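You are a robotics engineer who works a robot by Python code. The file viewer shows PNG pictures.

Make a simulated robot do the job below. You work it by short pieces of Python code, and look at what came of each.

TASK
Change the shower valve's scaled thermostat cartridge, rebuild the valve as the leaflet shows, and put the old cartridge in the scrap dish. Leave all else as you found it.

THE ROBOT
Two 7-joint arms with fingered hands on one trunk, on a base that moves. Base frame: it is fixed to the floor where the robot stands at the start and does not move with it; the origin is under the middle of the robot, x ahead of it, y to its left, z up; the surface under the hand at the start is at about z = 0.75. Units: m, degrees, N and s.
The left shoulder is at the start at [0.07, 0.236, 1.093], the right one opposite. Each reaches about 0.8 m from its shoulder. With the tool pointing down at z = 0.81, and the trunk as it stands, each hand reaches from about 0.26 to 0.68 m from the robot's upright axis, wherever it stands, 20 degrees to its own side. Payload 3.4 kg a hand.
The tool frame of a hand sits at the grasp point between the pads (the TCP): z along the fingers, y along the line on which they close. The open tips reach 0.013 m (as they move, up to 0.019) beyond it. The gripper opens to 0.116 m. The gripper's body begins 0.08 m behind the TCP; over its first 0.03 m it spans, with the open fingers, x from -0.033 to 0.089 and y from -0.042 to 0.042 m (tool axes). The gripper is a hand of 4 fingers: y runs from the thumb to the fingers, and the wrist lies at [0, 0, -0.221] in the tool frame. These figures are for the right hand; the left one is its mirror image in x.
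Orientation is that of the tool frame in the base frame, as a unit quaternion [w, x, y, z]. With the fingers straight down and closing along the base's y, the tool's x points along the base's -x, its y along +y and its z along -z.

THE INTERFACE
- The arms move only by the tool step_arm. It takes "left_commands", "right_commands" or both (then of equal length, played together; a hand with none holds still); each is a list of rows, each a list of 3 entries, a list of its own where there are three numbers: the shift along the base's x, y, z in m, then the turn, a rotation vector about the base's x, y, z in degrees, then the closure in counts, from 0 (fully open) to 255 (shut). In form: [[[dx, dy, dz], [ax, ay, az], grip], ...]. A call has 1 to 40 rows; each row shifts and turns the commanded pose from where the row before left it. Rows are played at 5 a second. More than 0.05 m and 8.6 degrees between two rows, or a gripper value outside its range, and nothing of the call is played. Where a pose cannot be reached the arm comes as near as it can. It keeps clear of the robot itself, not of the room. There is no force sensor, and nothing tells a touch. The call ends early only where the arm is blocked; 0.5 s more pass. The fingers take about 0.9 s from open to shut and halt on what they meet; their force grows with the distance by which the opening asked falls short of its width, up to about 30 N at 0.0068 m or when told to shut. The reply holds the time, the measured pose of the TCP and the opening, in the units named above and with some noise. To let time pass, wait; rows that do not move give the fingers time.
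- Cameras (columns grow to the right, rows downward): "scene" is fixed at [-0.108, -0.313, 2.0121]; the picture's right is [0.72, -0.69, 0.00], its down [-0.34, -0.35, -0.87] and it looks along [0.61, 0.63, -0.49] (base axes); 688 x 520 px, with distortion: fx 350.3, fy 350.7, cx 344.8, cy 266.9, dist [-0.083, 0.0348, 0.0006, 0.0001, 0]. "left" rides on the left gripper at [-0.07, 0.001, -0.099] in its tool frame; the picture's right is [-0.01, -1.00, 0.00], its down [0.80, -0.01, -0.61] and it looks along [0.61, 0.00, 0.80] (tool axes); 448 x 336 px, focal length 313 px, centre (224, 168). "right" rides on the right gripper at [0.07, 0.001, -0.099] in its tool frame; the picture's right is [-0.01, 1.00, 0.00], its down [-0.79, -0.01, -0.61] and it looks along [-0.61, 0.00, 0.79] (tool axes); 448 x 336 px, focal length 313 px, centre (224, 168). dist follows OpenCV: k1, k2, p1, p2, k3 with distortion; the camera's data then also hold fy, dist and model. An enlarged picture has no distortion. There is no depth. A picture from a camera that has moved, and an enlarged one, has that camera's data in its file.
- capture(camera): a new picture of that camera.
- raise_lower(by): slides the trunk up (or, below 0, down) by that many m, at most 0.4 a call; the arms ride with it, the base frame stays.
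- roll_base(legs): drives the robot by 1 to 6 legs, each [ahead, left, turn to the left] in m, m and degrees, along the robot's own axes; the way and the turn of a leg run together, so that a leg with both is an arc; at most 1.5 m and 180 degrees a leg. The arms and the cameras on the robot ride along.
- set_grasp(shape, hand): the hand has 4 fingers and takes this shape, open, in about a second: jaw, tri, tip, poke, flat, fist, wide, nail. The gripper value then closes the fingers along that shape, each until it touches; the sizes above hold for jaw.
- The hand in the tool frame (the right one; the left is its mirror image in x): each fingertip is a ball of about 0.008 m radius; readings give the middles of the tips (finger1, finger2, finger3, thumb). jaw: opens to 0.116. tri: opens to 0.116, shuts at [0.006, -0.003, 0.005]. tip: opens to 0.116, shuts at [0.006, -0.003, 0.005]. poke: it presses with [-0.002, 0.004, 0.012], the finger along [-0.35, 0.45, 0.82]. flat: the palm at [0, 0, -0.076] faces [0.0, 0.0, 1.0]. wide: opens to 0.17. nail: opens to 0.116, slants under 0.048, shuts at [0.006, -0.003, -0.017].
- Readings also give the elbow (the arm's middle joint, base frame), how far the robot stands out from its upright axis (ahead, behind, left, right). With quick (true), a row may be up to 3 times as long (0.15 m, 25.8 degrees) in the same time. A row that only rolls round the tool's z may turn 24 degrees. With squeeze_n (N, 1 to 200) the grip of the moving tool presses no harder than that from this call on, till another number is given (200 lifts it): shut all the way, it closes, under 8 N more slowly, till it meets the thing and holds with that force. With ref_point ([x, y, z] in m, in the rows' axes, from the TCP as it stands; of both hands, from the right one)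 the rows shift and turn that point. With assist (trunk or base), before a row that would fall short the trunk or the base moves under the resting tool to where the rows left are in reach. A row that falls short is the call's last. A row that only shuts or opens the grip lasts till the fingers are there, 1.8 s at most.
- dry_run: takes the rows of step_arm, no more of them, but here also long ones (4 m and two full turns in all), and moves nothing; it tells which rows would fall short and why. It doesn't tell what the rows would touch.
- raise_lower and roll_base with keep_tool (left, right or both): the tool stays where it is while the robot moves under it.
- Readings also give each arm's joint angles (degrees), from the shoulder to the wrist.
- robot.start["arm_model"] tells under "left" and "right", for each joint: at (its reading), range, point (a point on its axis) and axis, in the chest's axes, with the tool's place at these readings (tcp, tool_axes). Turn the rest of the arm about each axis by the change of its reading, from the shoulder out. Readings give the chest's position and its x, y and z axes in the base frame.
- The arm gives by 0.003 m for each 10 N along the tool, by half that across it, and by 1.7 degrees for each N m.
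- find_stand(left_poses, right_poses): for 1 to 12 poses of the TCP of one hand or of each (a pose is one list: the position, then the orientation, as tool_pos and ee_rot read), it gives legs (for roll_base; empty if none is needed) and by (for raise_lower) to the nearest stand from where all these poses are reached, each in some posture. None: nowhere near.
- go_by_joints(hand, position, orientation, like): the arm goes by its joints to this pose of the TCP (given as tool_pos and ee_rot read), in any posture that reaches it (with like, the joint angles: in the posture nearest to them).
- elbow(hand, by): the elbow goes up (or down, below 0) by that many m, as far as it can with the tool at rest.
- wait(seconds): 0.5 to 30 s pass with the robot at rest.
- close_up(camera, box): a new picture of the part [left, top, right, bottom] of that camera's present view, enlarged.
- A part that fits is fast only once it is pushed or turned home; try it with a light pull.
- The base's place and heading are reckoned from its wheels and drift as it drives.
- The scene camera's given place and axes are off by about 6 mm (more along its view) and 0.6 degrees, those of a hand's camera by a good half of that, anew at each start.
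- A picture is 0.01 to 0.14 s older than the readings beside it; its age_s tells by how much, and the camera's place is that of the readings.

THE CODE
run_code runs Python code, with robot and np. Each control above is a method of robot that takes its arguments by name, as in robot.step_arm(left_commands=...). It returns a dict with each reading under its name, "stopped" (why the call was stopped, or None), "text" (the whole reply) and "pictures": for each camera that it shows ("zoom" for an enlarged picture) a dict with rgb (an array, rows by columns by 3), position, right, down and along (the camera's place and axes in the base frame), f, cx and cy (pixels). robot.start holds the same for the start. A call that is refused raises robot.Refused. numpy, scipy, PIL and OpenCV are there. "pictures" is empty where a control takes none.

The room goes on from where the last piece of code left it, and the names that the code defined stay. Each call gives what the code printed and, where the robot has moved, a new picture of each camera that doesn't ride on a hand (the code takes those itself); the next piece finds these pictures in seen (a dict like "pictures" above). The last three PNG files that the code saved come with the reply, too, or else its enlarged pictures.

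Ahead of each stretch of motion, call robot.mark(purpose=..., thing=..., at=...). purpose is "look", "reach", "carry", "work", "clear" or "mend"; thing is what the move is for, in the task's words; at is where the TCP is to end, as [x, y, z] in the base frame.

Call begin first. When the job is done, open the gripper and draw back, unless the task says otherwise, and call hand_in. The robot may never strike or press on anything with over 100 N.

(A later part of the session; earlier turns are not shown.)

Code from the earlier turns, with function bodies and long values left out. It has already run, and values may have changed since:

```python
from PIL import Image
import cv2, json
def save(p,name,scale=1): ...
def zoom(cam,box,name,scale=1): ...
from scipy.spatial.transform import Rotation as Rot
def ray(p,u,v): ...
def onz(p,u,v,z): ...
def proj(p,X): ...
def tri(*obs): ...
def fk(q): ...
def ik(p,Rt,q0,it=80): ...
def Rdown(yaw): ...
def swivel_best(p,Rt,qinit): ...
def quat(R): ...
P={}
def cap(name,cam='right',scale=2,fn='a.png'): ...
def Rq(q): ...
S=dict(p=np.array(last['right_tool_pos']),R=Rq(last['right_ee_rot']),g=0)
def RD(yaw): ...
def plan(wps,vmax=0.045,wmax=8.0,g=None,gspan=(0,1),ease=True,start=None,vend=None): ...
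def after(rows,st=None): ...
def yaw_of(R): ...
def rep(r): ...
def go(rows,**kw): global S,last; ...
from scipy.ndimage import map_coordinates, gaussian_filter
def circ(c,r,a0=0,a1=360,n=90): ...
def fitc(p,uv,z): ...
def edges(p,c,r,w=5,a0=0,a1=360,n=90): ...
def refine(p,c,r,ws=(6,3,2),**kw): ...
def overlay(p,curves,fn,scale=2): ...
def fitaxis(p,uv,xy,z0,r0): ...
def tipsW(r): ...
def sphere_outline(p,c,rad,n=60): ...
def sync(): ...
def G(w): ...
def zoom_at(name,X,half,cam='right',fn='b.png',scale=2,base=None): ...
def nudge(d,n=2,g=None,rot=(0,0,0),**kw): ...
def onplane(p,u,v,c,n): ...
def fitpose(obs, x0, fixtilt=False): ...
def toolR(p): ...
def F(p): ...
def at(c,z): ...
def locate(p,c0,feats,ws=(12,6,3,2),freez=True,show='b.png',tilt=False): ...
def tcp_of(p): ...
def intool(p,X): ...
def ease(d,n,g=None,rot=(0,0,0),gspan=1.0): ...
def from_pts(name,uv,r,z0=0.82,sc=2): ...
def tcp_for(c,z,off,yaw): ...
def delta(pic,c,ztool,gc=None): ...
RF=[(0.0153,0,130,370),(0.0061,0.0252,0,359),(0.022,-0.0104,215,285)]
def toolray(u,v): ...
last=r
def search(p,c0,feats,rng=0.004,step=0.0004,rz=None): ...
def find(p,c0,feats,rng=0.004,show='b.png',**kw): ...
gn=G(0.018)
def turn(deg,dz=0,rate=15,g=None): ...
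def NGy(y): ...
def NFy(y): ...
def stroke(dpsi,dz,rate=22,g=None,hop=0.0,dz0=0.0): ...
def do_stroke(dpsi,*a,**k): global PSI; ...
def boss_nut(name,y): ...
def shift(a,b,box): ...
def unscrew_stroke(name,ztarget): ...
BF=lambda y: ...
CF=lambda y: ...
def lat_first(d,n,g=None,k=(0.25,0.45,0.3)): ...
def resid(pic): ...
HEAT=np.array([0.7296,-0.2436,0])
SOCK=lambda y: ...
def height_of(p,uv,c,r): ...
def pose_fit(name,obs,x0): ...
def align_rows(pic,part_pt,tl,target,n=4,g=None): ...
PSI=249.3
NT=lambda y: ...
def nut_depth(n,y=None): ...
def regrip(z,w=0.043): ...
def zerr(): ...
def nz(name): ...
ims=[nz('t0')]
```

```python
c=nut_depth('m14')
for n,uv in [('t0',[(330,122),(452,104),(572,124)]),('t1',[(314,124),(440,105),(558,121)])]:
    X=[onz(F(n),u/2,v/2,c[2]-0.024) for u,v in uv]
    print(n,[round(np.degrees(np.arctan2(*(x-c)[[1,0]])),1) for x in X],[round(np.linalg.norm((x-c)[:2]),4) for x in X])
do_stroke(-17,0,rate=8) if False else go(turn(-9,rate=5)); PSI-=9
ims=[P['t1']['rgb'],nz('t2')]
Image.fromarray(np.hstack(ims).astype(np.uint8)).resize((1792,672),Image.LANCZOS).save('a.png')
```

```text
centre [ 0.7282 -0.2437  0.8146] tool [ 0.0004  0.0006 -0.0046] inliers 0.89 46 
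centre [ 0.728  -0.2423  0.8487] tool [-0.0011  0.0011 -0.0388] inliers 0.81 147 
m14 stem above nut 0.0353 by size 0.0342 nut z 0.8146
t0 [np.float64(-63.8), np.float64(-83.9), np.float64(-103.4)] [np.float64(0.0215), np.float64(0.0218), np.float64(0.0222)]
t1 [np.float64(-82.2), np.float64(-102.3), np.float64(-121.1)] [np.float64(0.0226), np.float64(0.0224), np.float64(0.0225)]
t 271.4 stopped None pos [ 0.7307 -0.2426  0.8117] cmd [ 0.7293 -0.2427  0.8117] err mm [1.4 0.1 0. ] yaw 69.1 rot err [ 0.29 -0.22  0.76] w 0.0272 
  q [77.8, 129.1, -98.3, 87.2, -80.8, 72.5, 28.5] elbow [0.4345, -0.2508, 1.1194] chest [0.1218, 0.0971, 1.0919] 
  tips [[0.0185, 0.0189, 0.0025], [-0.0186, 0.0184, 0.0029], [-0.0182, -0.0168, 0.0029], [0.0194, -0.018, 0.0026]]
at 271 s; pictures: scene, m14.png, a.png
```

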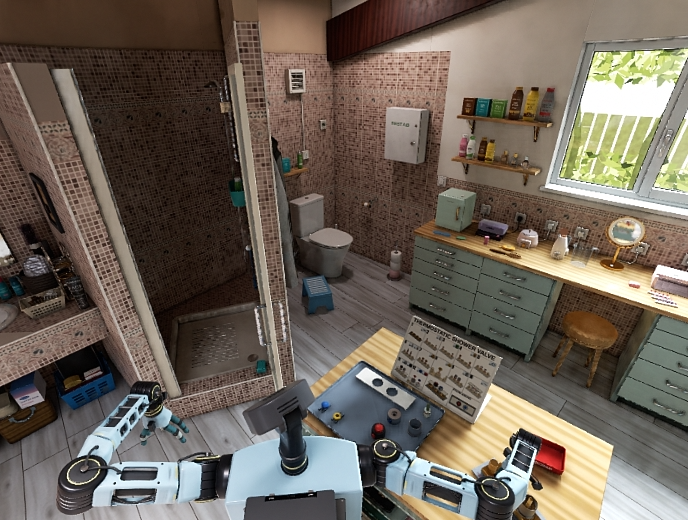

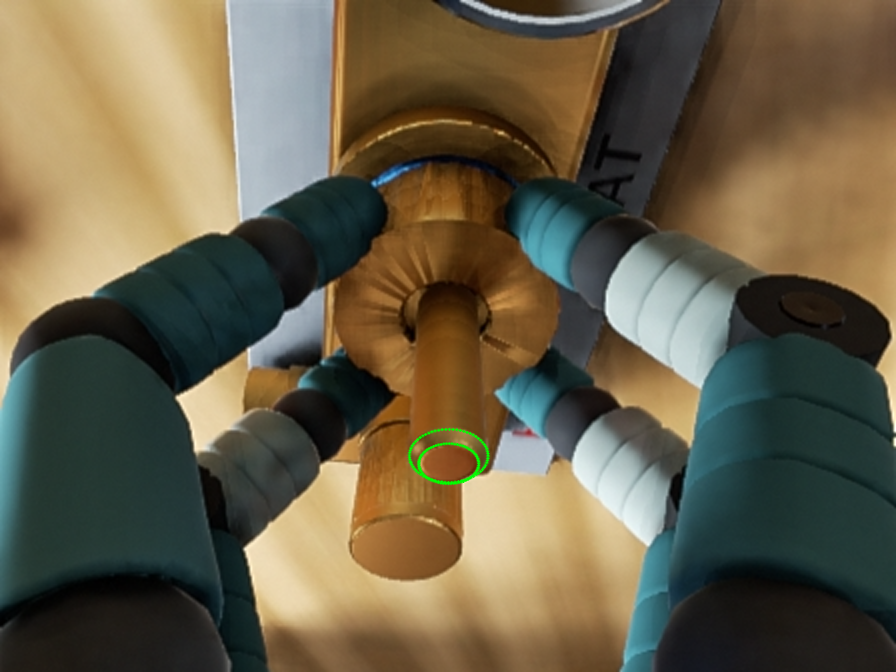

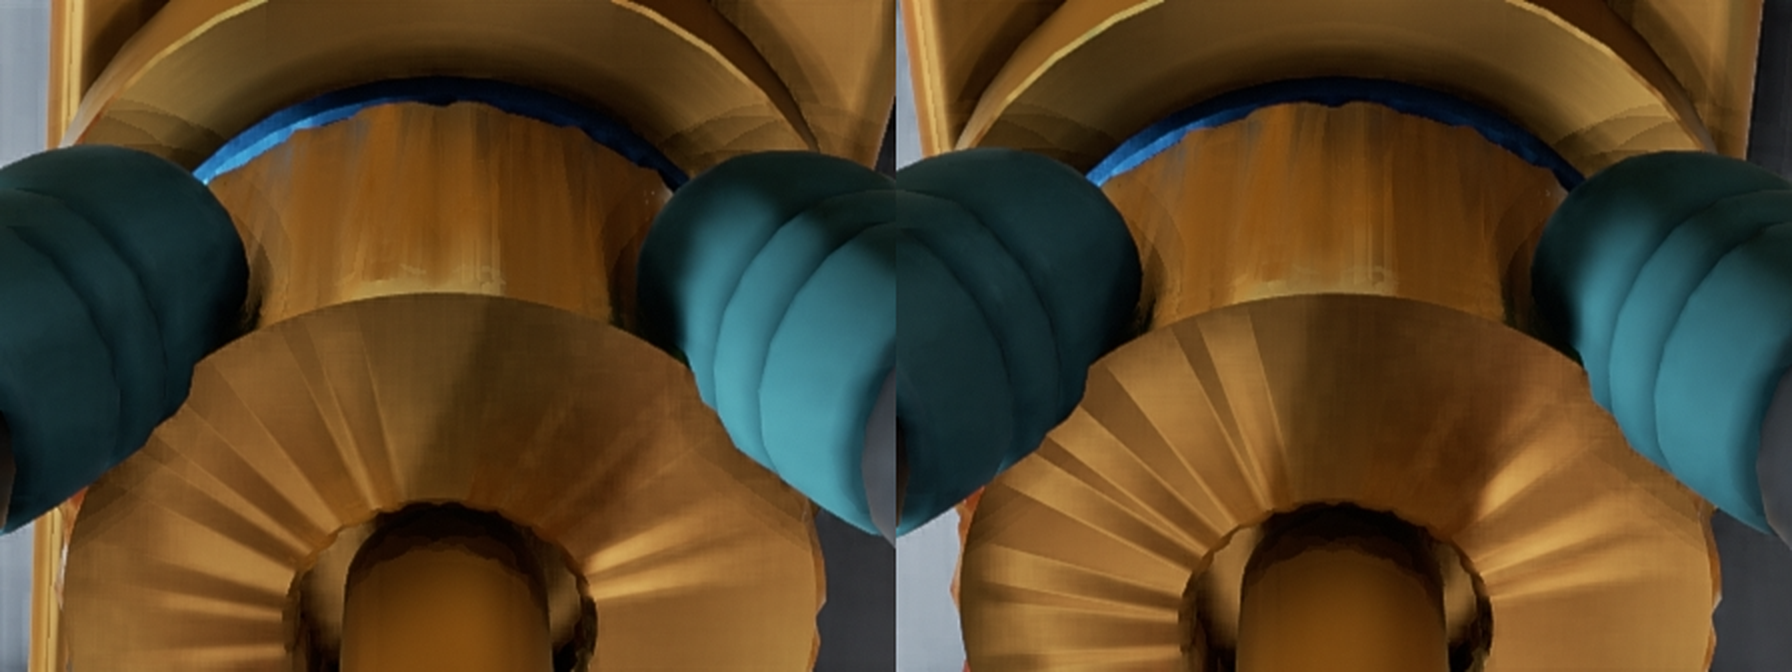

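```python
do_stroke(-30,0,rate=8)
ims=[P['t2']['rgb'],nz('t3')]
Image.fromarray(np.hstack(ims).astype(np.uint8)).resize((1792,672),Image.LANCZOS).save('a.png')
cap('m15',fn=None); nut_depth('m15'); save(P['m15'],'b.png',2)
```

```text
t 272.7 stopped None pos [ 0.7291 -0.2432  0.8106] cmd [ 0.7296 -0.2431  0.8117] err mm [-0.5 -0.1 -1.1] yaw 39.5 rot err [ 0.08 -0.22  1.22] w 0.0272 
  q [77.4, 128.7, -99.2, 87.1, -80.7, 71.2, 58.2] elbow [0.4372, -0.2529, 1.1247] chest [0.1205, 0.0973, 1.0963] 
  tips [[0.0185, 0.0189, 0.0025], [-0.0186, 0.0184, 0.0029], [-0.0182, -0.0168, 0.0029], [0.0194, -0.018, 0.0026]]
centre [ 0.7284 -0.2424  0.8137] tool [ 0.0001  0.0005 -0.0042] inliers 0.89 54 
centre [ 0.7289 -0.2416  0.8481] tool [-0.0009  0.0008 -0.0386] inliers 0.97 206 
m15 stem above nut 0.0352 by size 0.0344 nut z 0.8137
at 273 s; pictures: scene, a.png, m15.png, b.png
```

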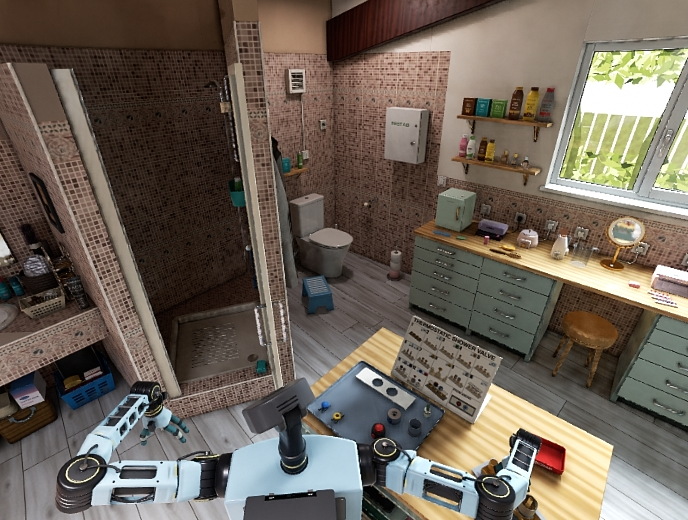

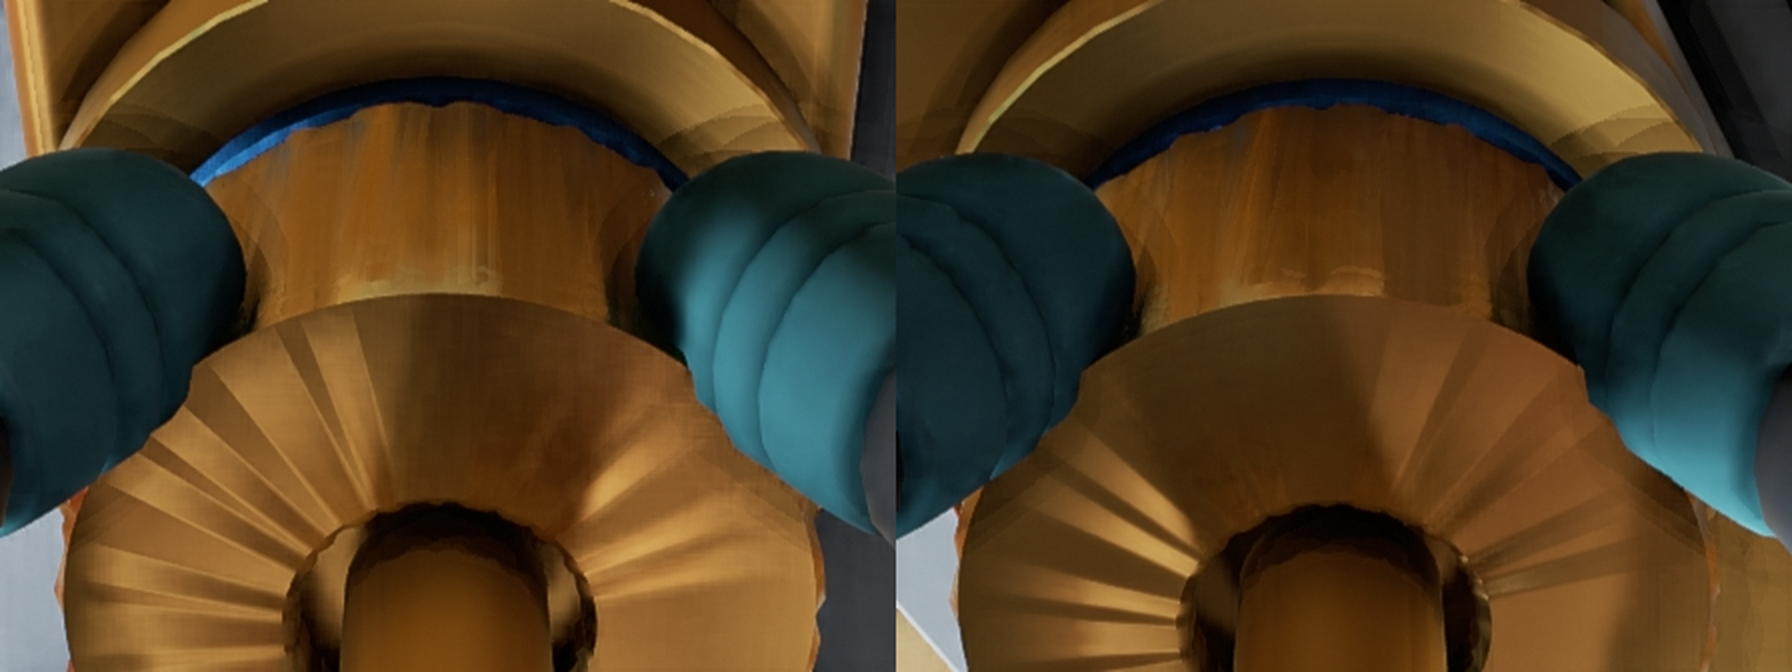

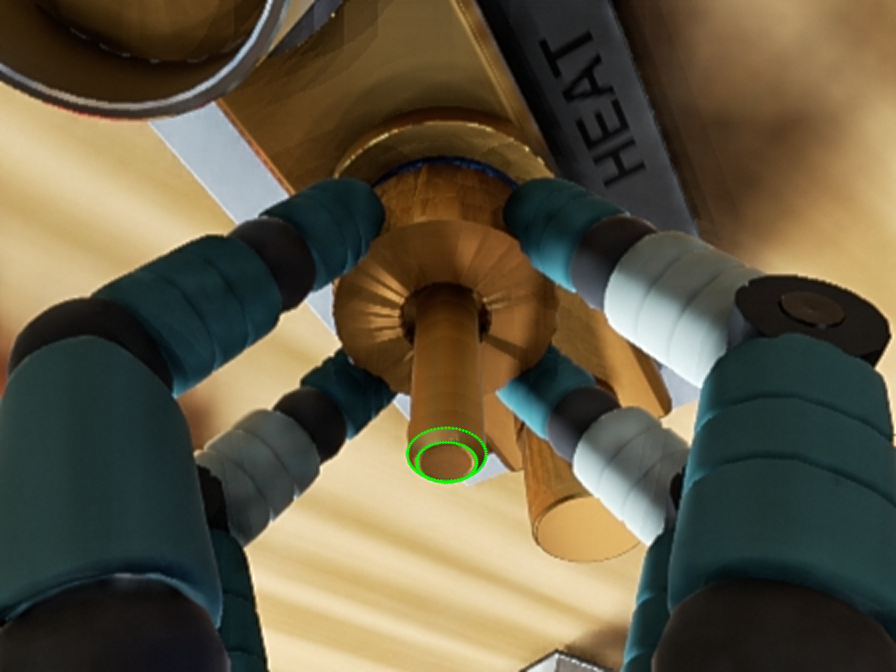

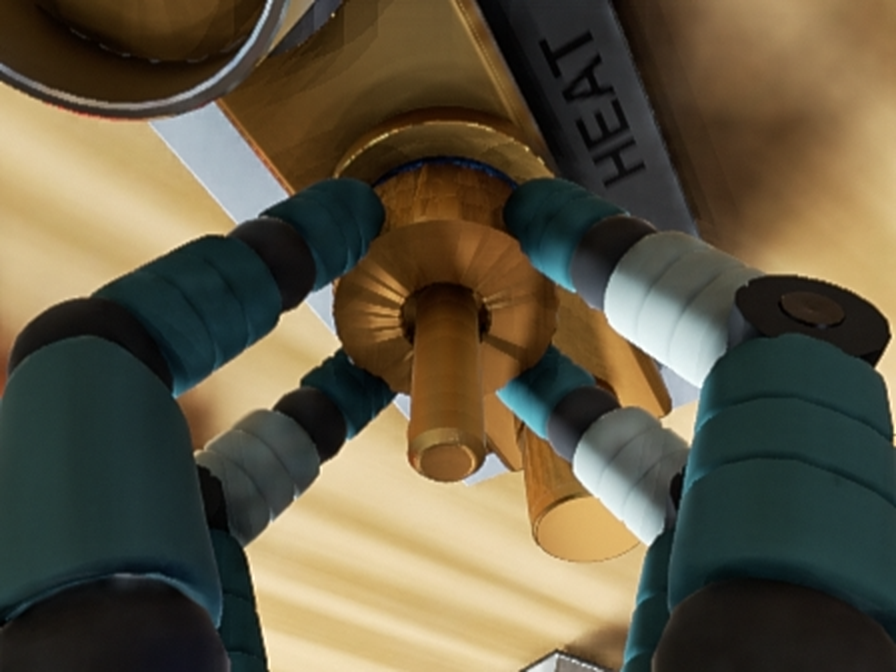

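```python
do_stroke(-30,0,rate=8)
ims=[P['t3']['rgb'],nz('t4')]
Image.fromarray(np.hstack(ims).astype(np.uint8)).resize((1792,672),Image.LANCZOS).save('a.png')
cap('m16',fn=None); nut_depth('m16'); save(P['m16'],'b.png',2)
```

```text
t 274.2 stopped None pos [ 0.7292 -0.2435  0.8107] cmd [ 0.7296 -0.2436  0.8117] err mm [-0.4  0.1 -1. ] yaw 10.2 rot err [ 0.13 -0.22  1.91] w 0.0276 
  q [74.2, 128.6, -98.2, 87.2, -78.5, 69.9, 87.1] elbow [0.4411, -0.2496, 1.134] chest [0.1212, 0.0966, 1.0937] 
  tips [[0.0182, 0.018, 0.0031], [-0.0186, 0.0184, 0.0029], [-0.0182, -0.0168, 0.0029], [0.0199, -0.0195, 0.003]]
centre [ 0.7294 -0.242   0.8143] tool [-0.      0.0004 -0.004 ] inliers 0.88 57 
centre [ 0.7295 -0.2415  0.8493] tool [-0.0003  0.0009 -0.039 ] inliers 0.94 187 
m16 stem above nut 0.0351 by size 0.035 nut z 0.8143
at 274 s; pictures: scene, a.png, m16.png, b.png
```

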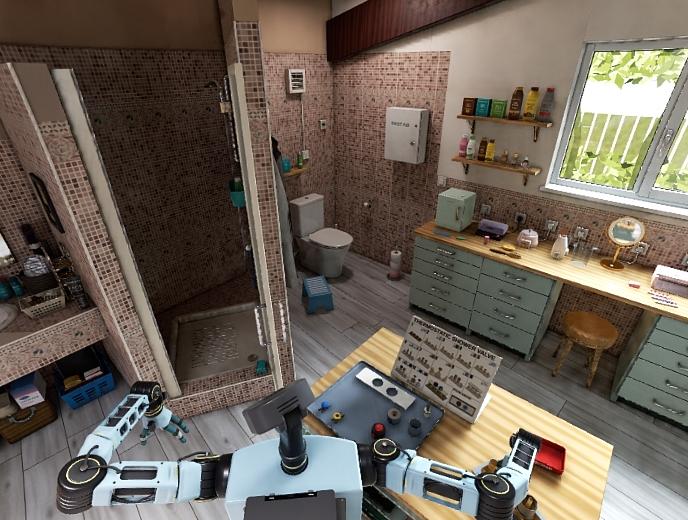

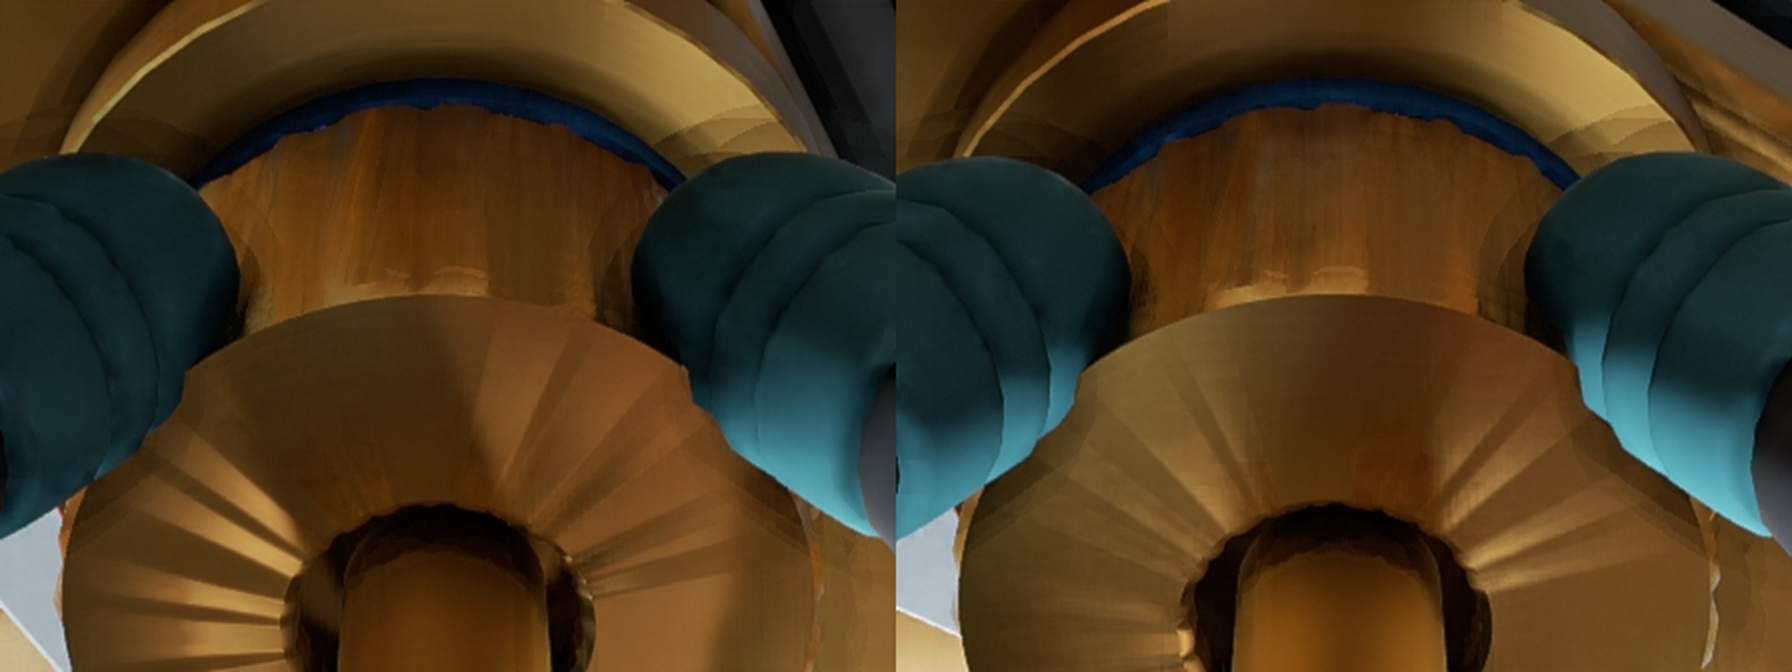

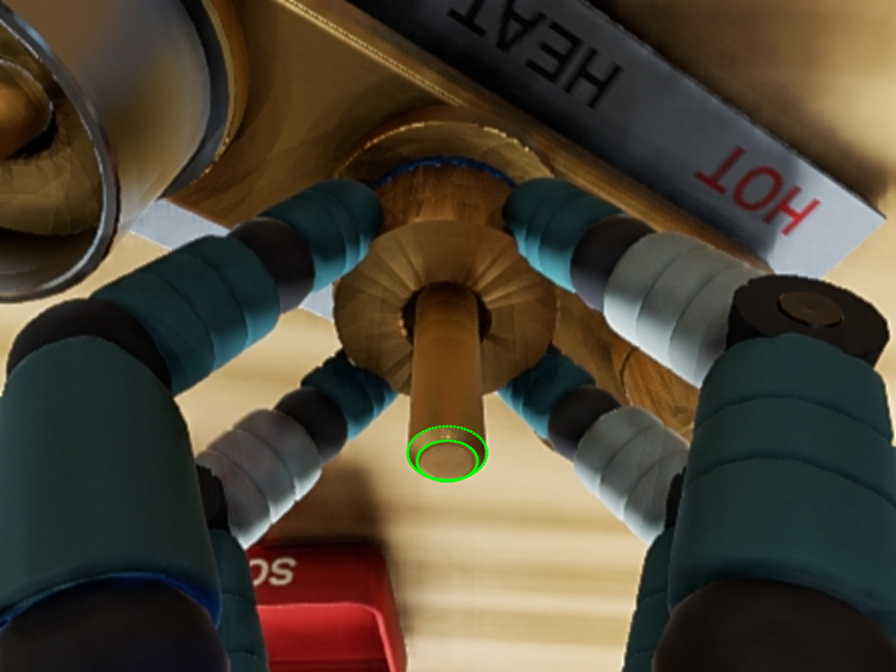

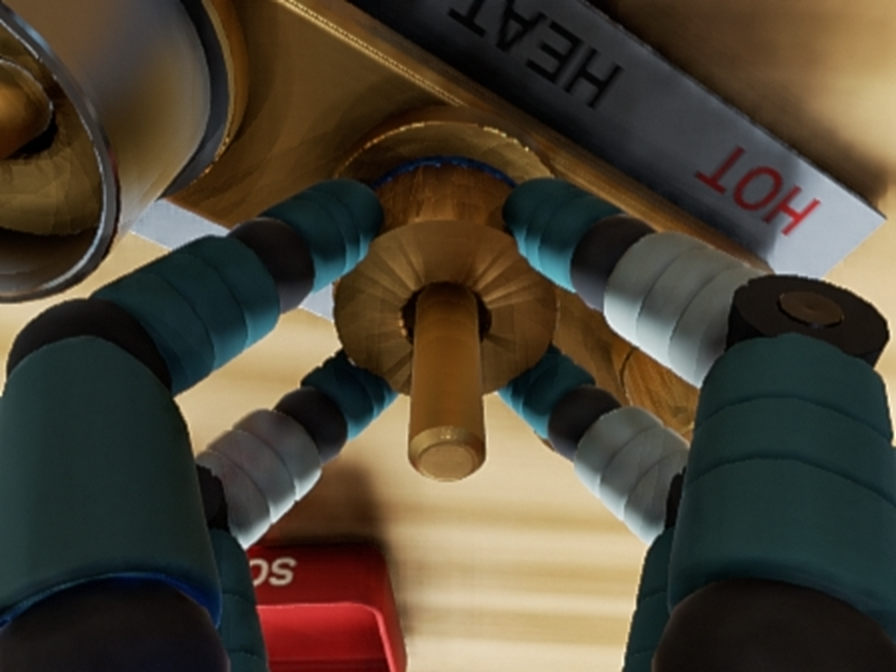

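```python
z=zoom('scene',[385,312,510,428],'a.png',2)
z=zoom('scene',[390,345,470,405],'b.png',2)
print([k for k in P])
```

```text
['s1', 's1z', 'v0', 't1', 't1z', 't1r', 't1p', 'v1', 'v1b', 'v1r', 'v1s', 'tl', 'tr', 'v2', 'v2b', 'v2r', 'v2t', 'v2tl', 'v2tr', 'v3', 'v3b', 'v4', 'v4b', 'v5', 'v5b', 'v6', 'v6b', 'v6c', 'v6d', 'a1', 'a1z', 'a1s', 'a2', 'a2z', 'a2s', 'a3', 'a3z', 'a3s', 'r1', 'r1z', 'a4s', 'r2z', 'r3z', 'r4z', 'r5z', 'r6z', 'r7z', 'r7', 'r7y', 'r7x', 'r8z', 'r8', 'k1z', 'k1s', 'v_noknob', 'c1', 'c1z', 'c1h', 'c1f', 'c2z', 'c3z', 'c3', 'k2z', 'v_plate', 'p1', 'p1f', 'p1h', 'p2h', 'p2', 'p3', 'p3h', 'p3f', 'p4', 'p4h', 'p4f', 'p5', 'p5s', 'v_sleeve', 'p6', 'p6s', 'p7', 's2', 's2h', 's3', 's3h', 's4h', 's5', 's5h', 's6', 'v_ring', 's6s', 's7', 'tri0', 'g1', 'g1h', 'g2h', 'g3h', 'g3', 'g4', 'g4h', 'g5', 'g5h', 'v_nut', 'g5s', 'n1', 'n1h', 'n2h', 'n3', 'n3h', 'n4', 'n4h', 'n5', 'n5h', 'n6', 'n6h', 'n7', 'n7h', 'n8h', 'n9', 'n9h', 'n10', 'n10h', 'n11', 'n11h', 'n12', 'n13', 'n13h', 'n14', 'n14h', 'n15', 'n16', 'n16h', 'v_cart', 'o1', 'o1h', 'o2', 'o2h', 'o3', 'o3h', 'o4', 'o4h', 'o5', 'o5s', 'v_empty', 'o6', 'w1', 'w1h', 'w2h', 'w2b', 'w2c', 'w3', 'w3h', 'w4h', 'w4z', 'k0', 'k0z', 'k0s', 'k1', 'k2', 'k3', 'k3z', 'm1', 'm1h', 'm2', 'm3', 'm3h', 'm3s', 'm4', 'm4h', 'm4s', 'm5', 'm5h', 'm6', 'm6h', 'm7', 'm8', 'm9', 'm10', 'm11', 'm12', 'm13', 't0', 'm14', 't2', 't3', 'm15', 't4', 'm16']
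at 274 s; pictures: a.png, b.png
```

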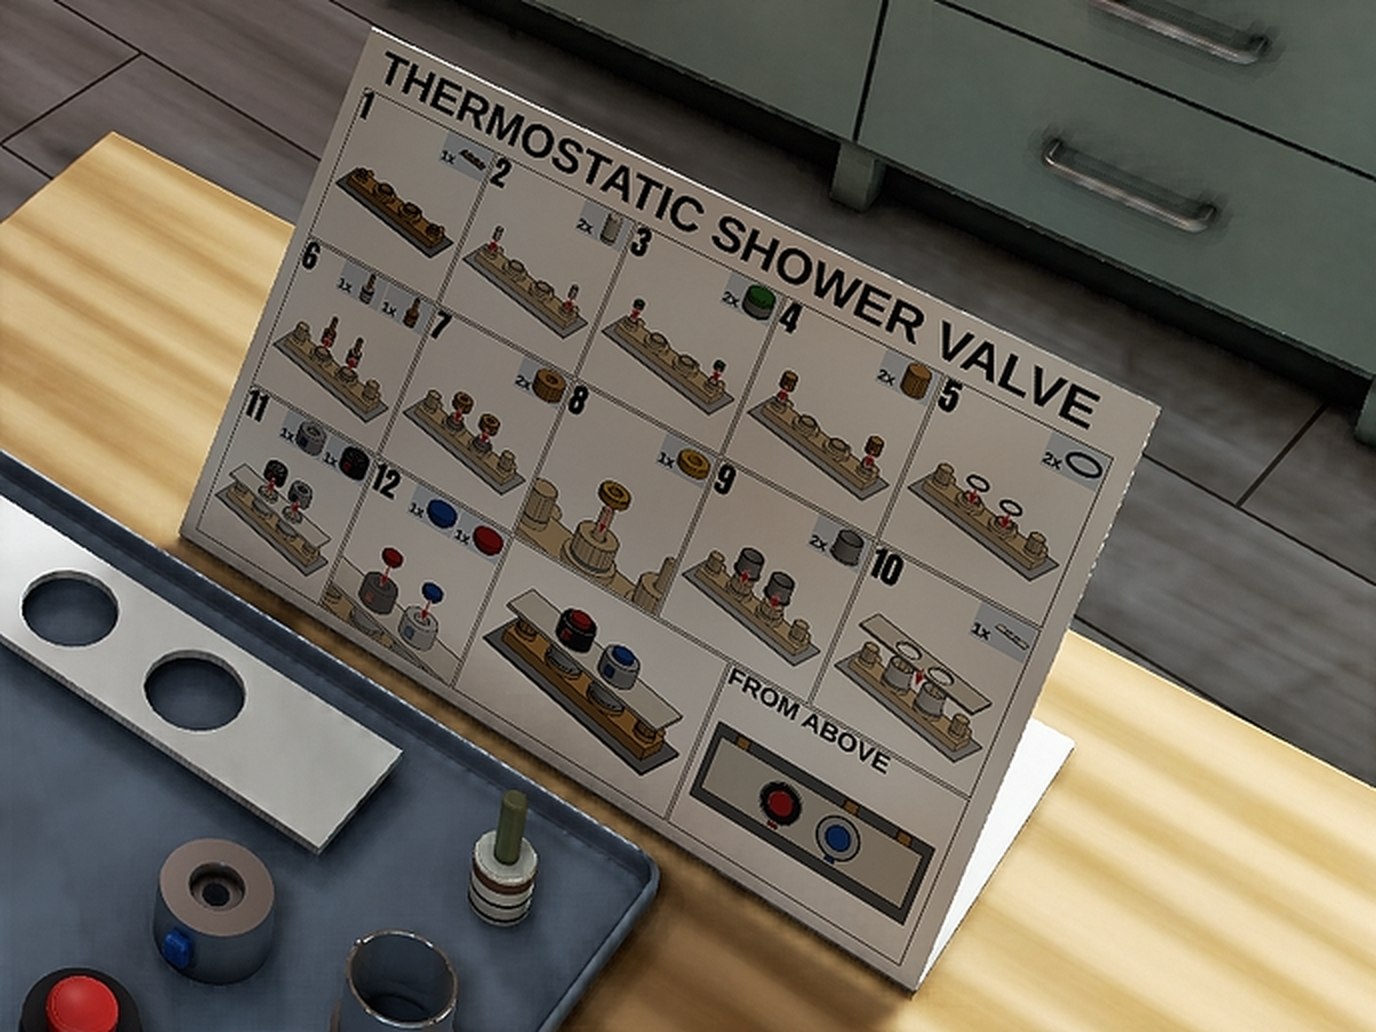

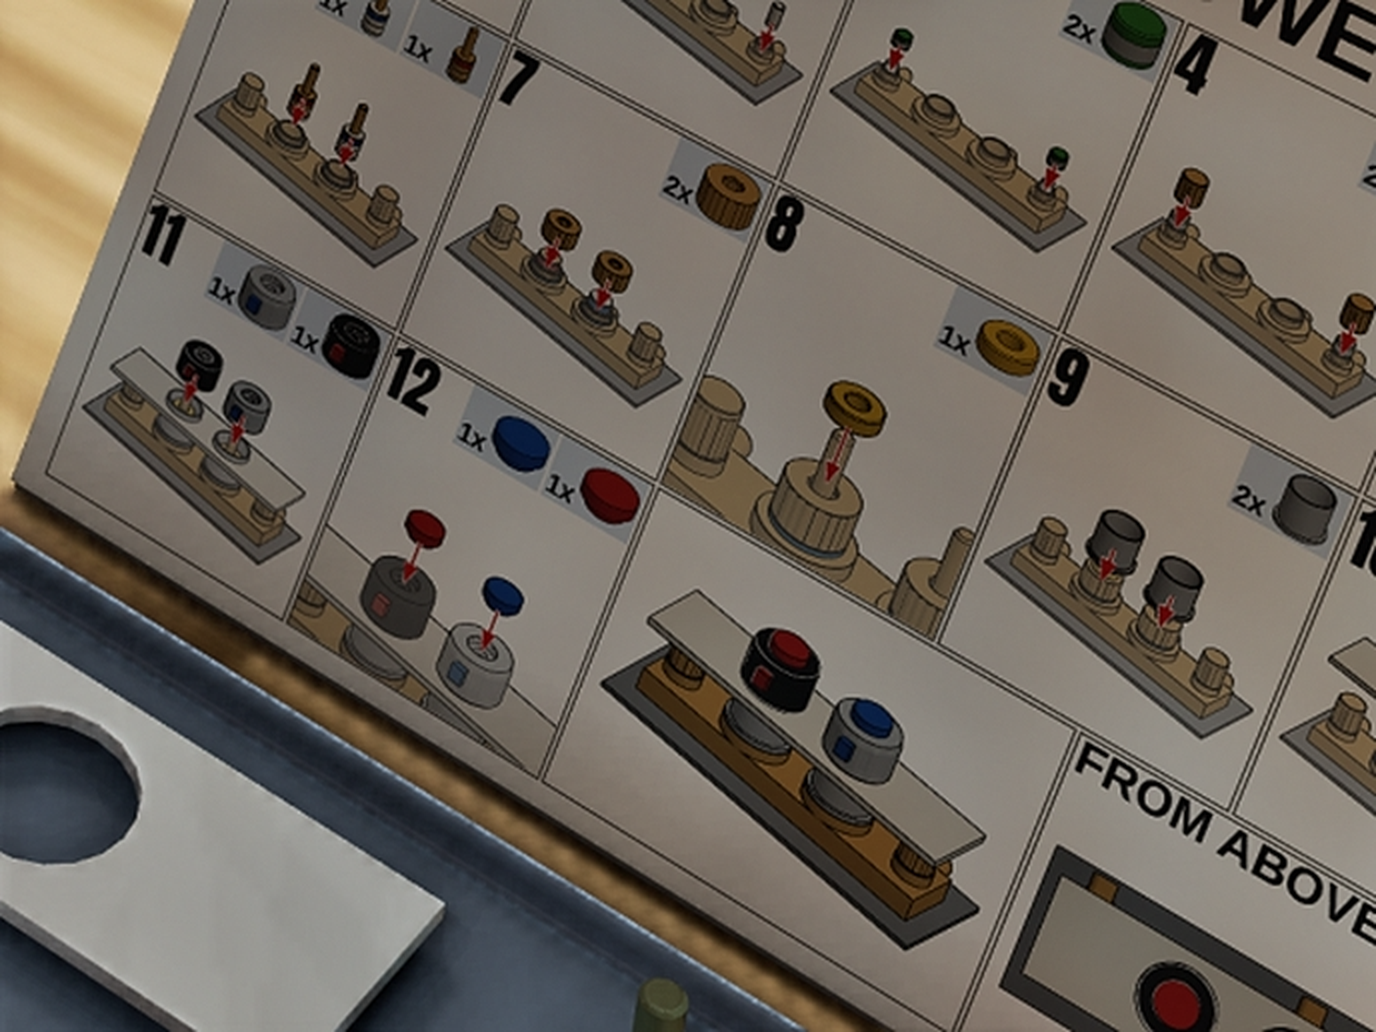

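```python
go(turn(-12,rate=5)); PSI-=12
ims=[P['t4']['rgb'],nz('t5')]
Image.fromarray(np.hstack(ims).astype(np.uint8)).resize((1792,672),Image.LANCZOS).save('a.png')
cap('m17',fn=None); nut_depth('m17'); 
def label_yaw(n,uv):
    X=[onz(F(n),u/2,v/2,0.753) for u,v in uv]; d=X[1]-X[0]; return np.degrees(np.arctan2(d[1],d[0])),X
save(P['m17'],'b.png',2)
```

```text
t 275.5 stopped None pos [ 0.7291 -0.2437  0.8106] cmd [ 0.7296 -0.2436  0.8117] err mm [-0.5 -0.1 -1.1] yaw -1.3 rot err [-0.12 -0.11  2.44] w 0.0275 
  q [74.5, 128.5, -98.5, 87.1, -78.9, 69.8, 98.6] elbow [0.4411, -0.2496, 1.134] chest [0.1201, 0.0964, 1.0954] 
  tips [[0.0182, 0.018, 0.0031], [-0.0186, 0.0184, 0.0029], [-0.0182, -0.0168, 0.0029], [0.0199, -0.0195, 0.003]]
centre [ 0.7293 -0.2438  0.8126] tool [ 0.0001  0.0004 -0.0041] inliers 0.83 54 
centre [ 0.7306 -0.2436  0.8465] tool [-0.0013  0.0007 -0.038 ] inliers 0.83 162 
m17 stem above nut 0.035 by size 0.0339 nut z 0.8126
at 275 s; pictures: scene, a.png, m17.png, b.png
```

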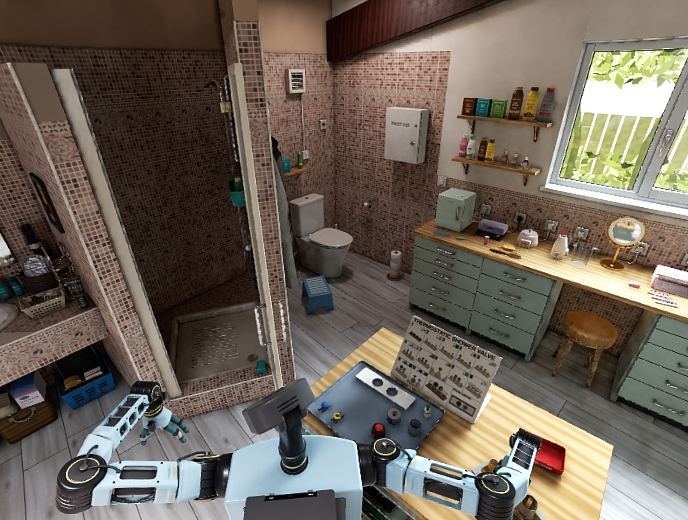

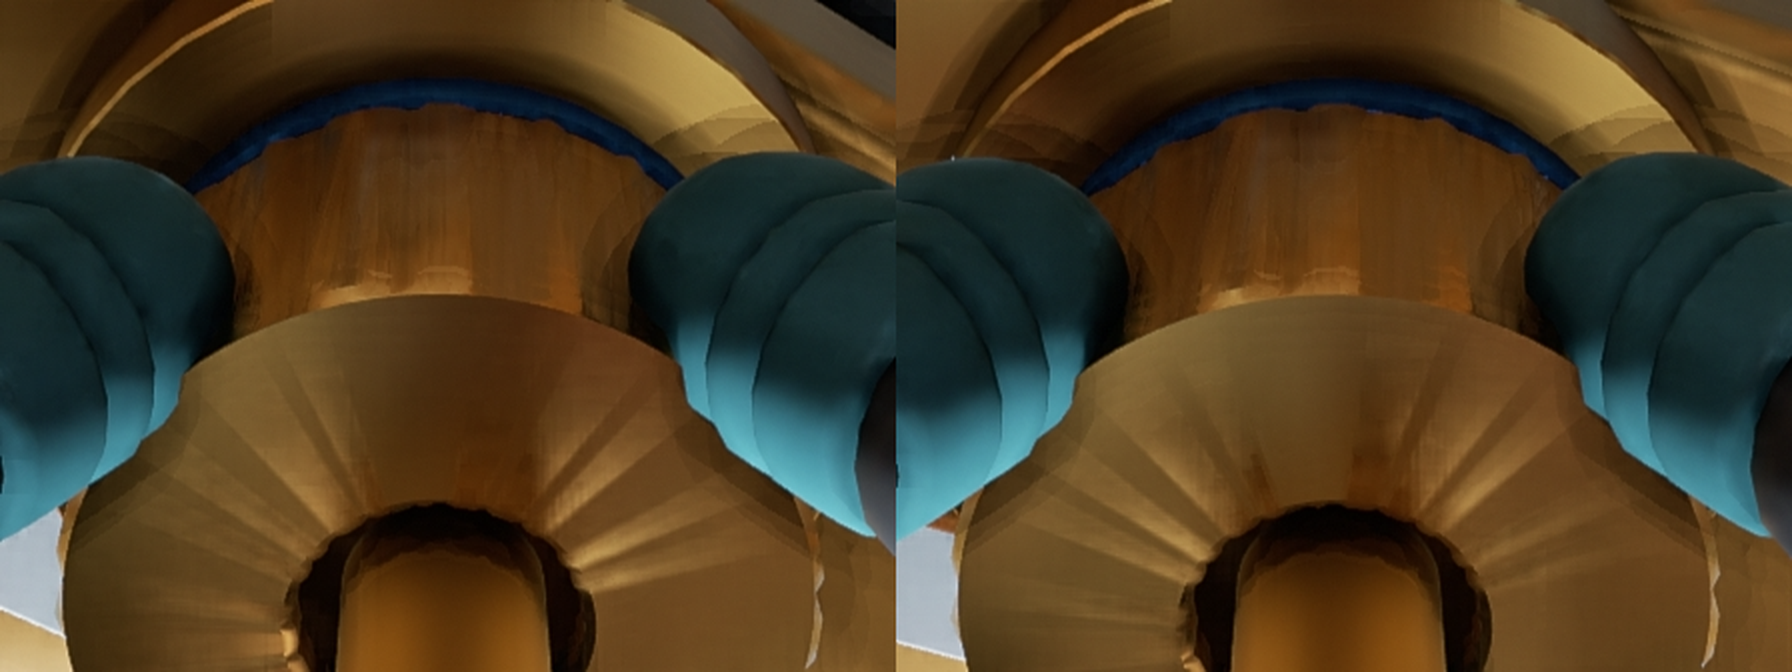

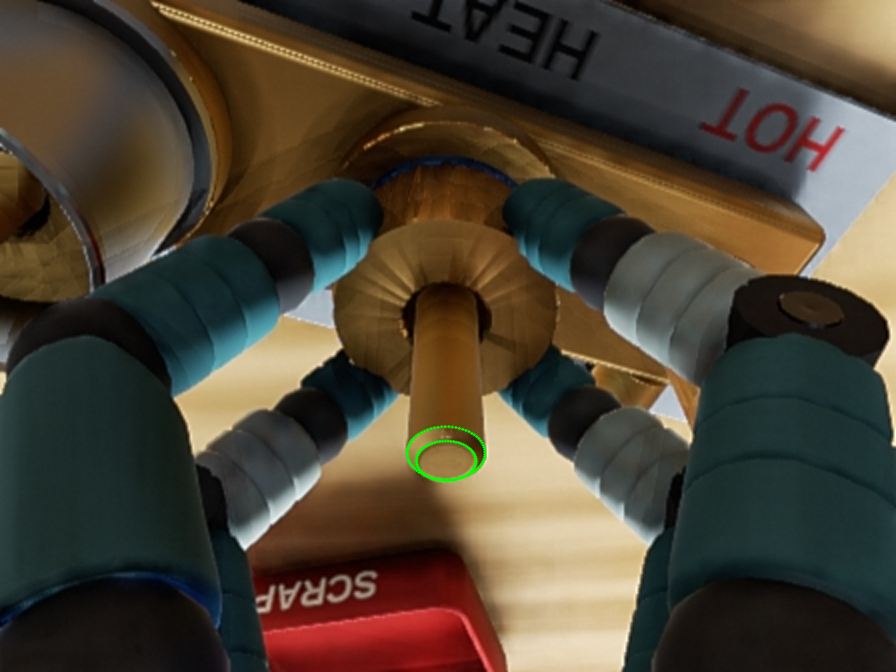

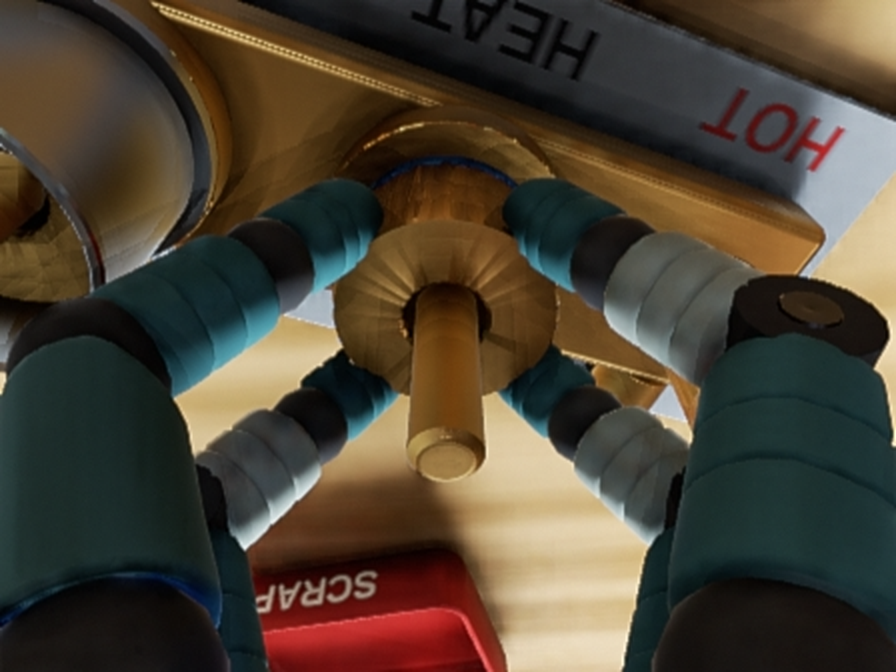

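```python
def reproj(src,dst):
    a=P[src]; b=P[dst]
    Ra=toolR(a).T@np.array([a['right'],a['down'],a['along']]).T; Rb=toolR(b).T@np.array([b['right'],b['down'],b['along']]).T
    Ka=np.array([[a['f'],0,a['cx']-.5],[0,a['f'],a['cy']-.5],[0,0,1]]); Kb=np.array([[b['f'],0,b['cx']-.5],[0,b['f'],b['cy']-.5],[0,0,1]])
    return Ka,Kb
for n in ['n2h','n3h','n4h','t5']:
    p=P[n]; print(n,p['f'],p['cx'],p['cy'],np.array(p['along']),tcp_of(n))
def warp(src,dst):
    a=P[src]; b=P[dst]
    Ka=np.array([[a['f'],0,a['cx']-.5],[0,a['f'],a['cy']-.5],[0,0,1]]); Kb=np.array([[b['f'],0,b['cx']-.5],[0,b['f'],b['cy']-.5],[0,0,1]])
    return cv2.warpPerspective(a['rgb'].astype(np.uint8),Kb@np.linalg.inv(Ka),(448,336),flags=cv2.INTER_CUBIC)
Image.fromarray(np.hstack([warp('n3h','t5'),P['t5']['rgb'].astype(np.uint8)])).resize((1792,672),Image.LANCZOS).save('a.png')
print(label_yaw('m17',[(575,0),(893,125)])[0],label_yaw('m16',[(585,0),(885,215)])[0],label_yaw('m12',[(203,0),(258,235)])[0])
save(P['n3'],'b.png',2)
```

```text
n2h 637.8 224.0 181.2 [ 0.2157  0.5688 -0.7937] [ 0.728  -0.2425  0.8107]
n3h 637.8 219.9 187.3 [ 0.2154  0.5693 -0.7934] [ 0.7291 -0.2414  0.8113]
n4h 637.8 219.9 183.3 [ 0.2138  0.5698 -0.7935] [ 0.7288 -0.2422  0.8107]
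t5 1052.3 224.0 342.7 [ 0.6103 -0.0192 -0.7919] [ 0.7294 -0.2442  0.8084]
69.5396450619666 69.17969301612531 -109.66880561933863
at 275 s; pictures: a.png, b.png
```

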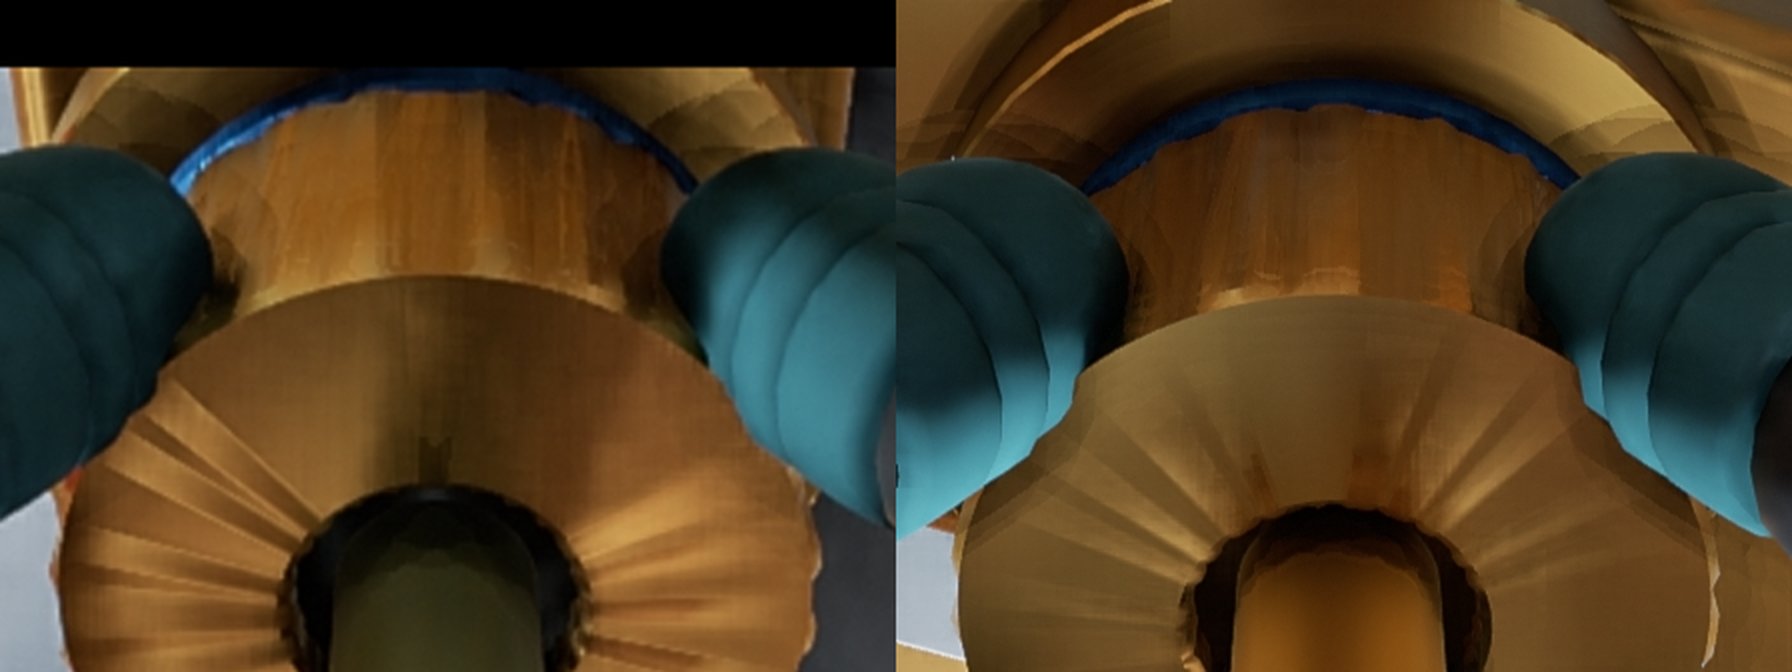

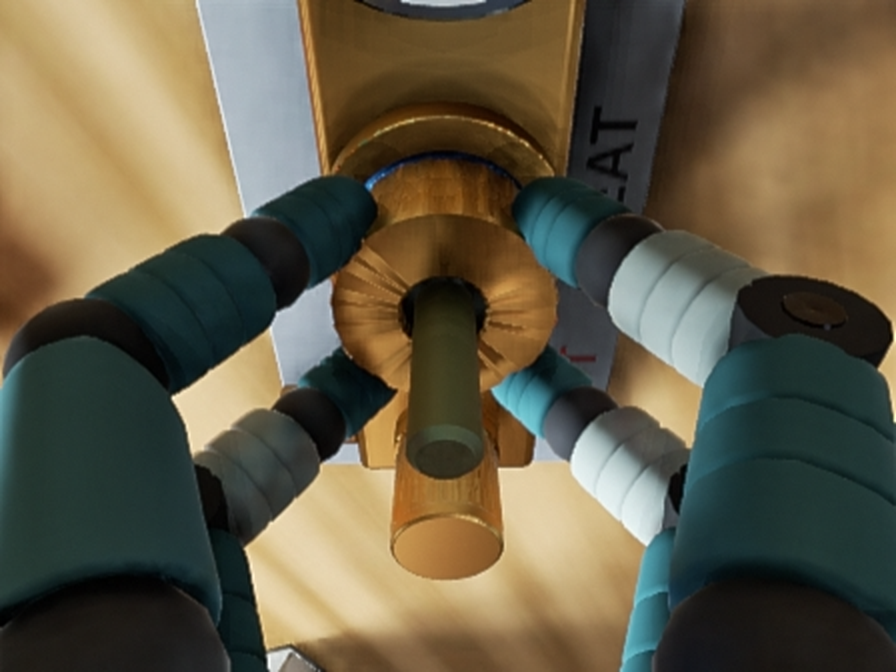

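```python
import io,contextlib
def quiet(f,*a,**k):
    with contextlib.redirect_stdout(io.StringIO()): return f(*a,**k)
def prof_z(n):
    p=F(n); y=yaw_of(Rot.from_matrix(toolR(p)))
    c=quiet(find,n,np.r_[HEAT[:2],tcp_of(n)[2]+0.004],NGy(y),show=None)
    im=p['rgb'].astype(float)
    hs=np.arange(0.020,0.040,0.00005); out=[]
    for h in hs:
        U=proj(p,circ(c-[0,0,h],0.0225,y+180-22,y+180+22,25))-0.5
        v=np.stack([map_coordinates(im[...,k],[U[:,1],U[:,0]],order=1,mode='nearest') for k in range(3)],1)
        out.append(((v[:,2]-v[:,0])/(v.sum(1)+20)).mean())
    out=np.array(out); g=np.gradient(gaussian_filter(out,4))
    return y,c,hs[g.argmax()],hs[g.argmin()]
for n in ['n1','n3','n4','n5','n6','n7','n9','n10','n11','n12','n13','n14','n15','m5','m6','m7','m8','m9','m10','m11','m12','m13','m14','m15','m16','m17']:
    try:
        y,c,h1,h2=prof_z(n); print(n,round(y),'nut z',round(c[2],4),'blue from',round(h1*1000,2),'to',round(h2*1000,2),'width',round((h2-h1)*1000,2))
    except Exception as e: print(n,e)
```

```text
n1 69 nut z 0.8519 blue from 26.4 to 20.3 width -6.1
n3 69 nut z 0.8153 blue from 24.6 to 27.45 width 2.85
n4 69 nut z 0.8147 blue from 23.65 to 27.45 width 3.8
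n5 114 nut z 0.8144 blue from 22.75 to 30.75 width 8.0
n6 -111 nut z 0.815 blue from 22.6 to 30.65 width 8.05
n7 -111 nut z 0.8143 blue from 22.65 to 31.0 width 8.35
n9 -111 nut z 0.8157 blue from 22.85 to 32.1 width 9.25
n10 -111 nut z 0.8165 blue from 23.25 to 33.5 width 10.25
n11 -111 nut z 0.8191 blue from 22.9 to 34.45 width 11.55
n12 -111 nut z 0.8191 blue from 22.95 to 34.45 width 11.5
n13 -111 nut z 0.8206 blue from 23.4 to 36.15 width 12.75
n14 -111 nut z 0.8212 blue from 26.55 to 39.5 width 12.95
n15 -111 nut z 0.8235 blue from 28.5 to 35.85 width 7.35
m5 -110 nut z 0.82 blue from 24.35 to 37.1 width 12.75
m6 -51 nut z 0.8179 blue from 24.95 to 30.45 width 5.5
m7 -111 nut z 0.8184 blue from 22.75 to 33.1 width 10.35
m8 -51 nut z 0.816 blue from 24.7 to 28.9 width 4.2
m9 -111 nut z 0.816 blue from 22.8 to 31.75 width 8.95
m10 49 nut z 0.815 blue from 24.25 to 27.8 width 3.55
m11 -51 nut z 0.8141 blue from 23.3 to 27.85 width 4.55
m12 -111 nut z 0.815 blue from 22.25 to 30.6 width 8.35
m13 100 nut z 0.8135 blue from 22.75 to 28.1 width 5.35
m14 78 nut z 0.8146 blue from 24.75 to 27.4 width 2.65
m15 39 nut z 0.8137 blue from 23.1 to 27.15 width 4.05
m16 10 nut z 0.8143 blue from 23.35 to 27.7 width 4.35
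m17 -1 nut z 0.8126 blue from 23.25 to 27.65 width 4.4
at 275 s; pictures: none, as the robot has not moved
```

```python
print(RF)
for n in ['g1','g3','g4','g5']: print(n,tcp_of(n),yaw_of(Rot.from_matrix(toolR(P[n]))))
Image.fromarray(np.vstack([np.hstack([P['g1h']['rgb'],P['g3h']['rgb']]),np.hstack([P['g4']['rgb'],P['g5']['rgb']])]).astype(np.uint8)).resize((1344,1008),Image.LANCZOS).save('a.png')
save(P['g5h'],'b.png',2)
zoom_at('ring_s',[0.518,0.41,0.77],22,cam='scene',fn='c.png',scale=1)
```

```text
[(0.0153, 0, 130, 370), (0.0061, 0.0252, 0, 359), (0.022, -0.0104, 215, 285)]
g1 [ 0.7275 -0.2376  0.8614] 69.3775840971586
g3 [ 0.7276 -0.2422  0.8281] 69.3744237484833
g4 [ 0.7299 -0.2436  0.8718] 69.3252299449812
g5 [0.5197 0.3828 0.7947] 93.73499494449062
at 275 s; pictures: a.png, b.png, c.png
```

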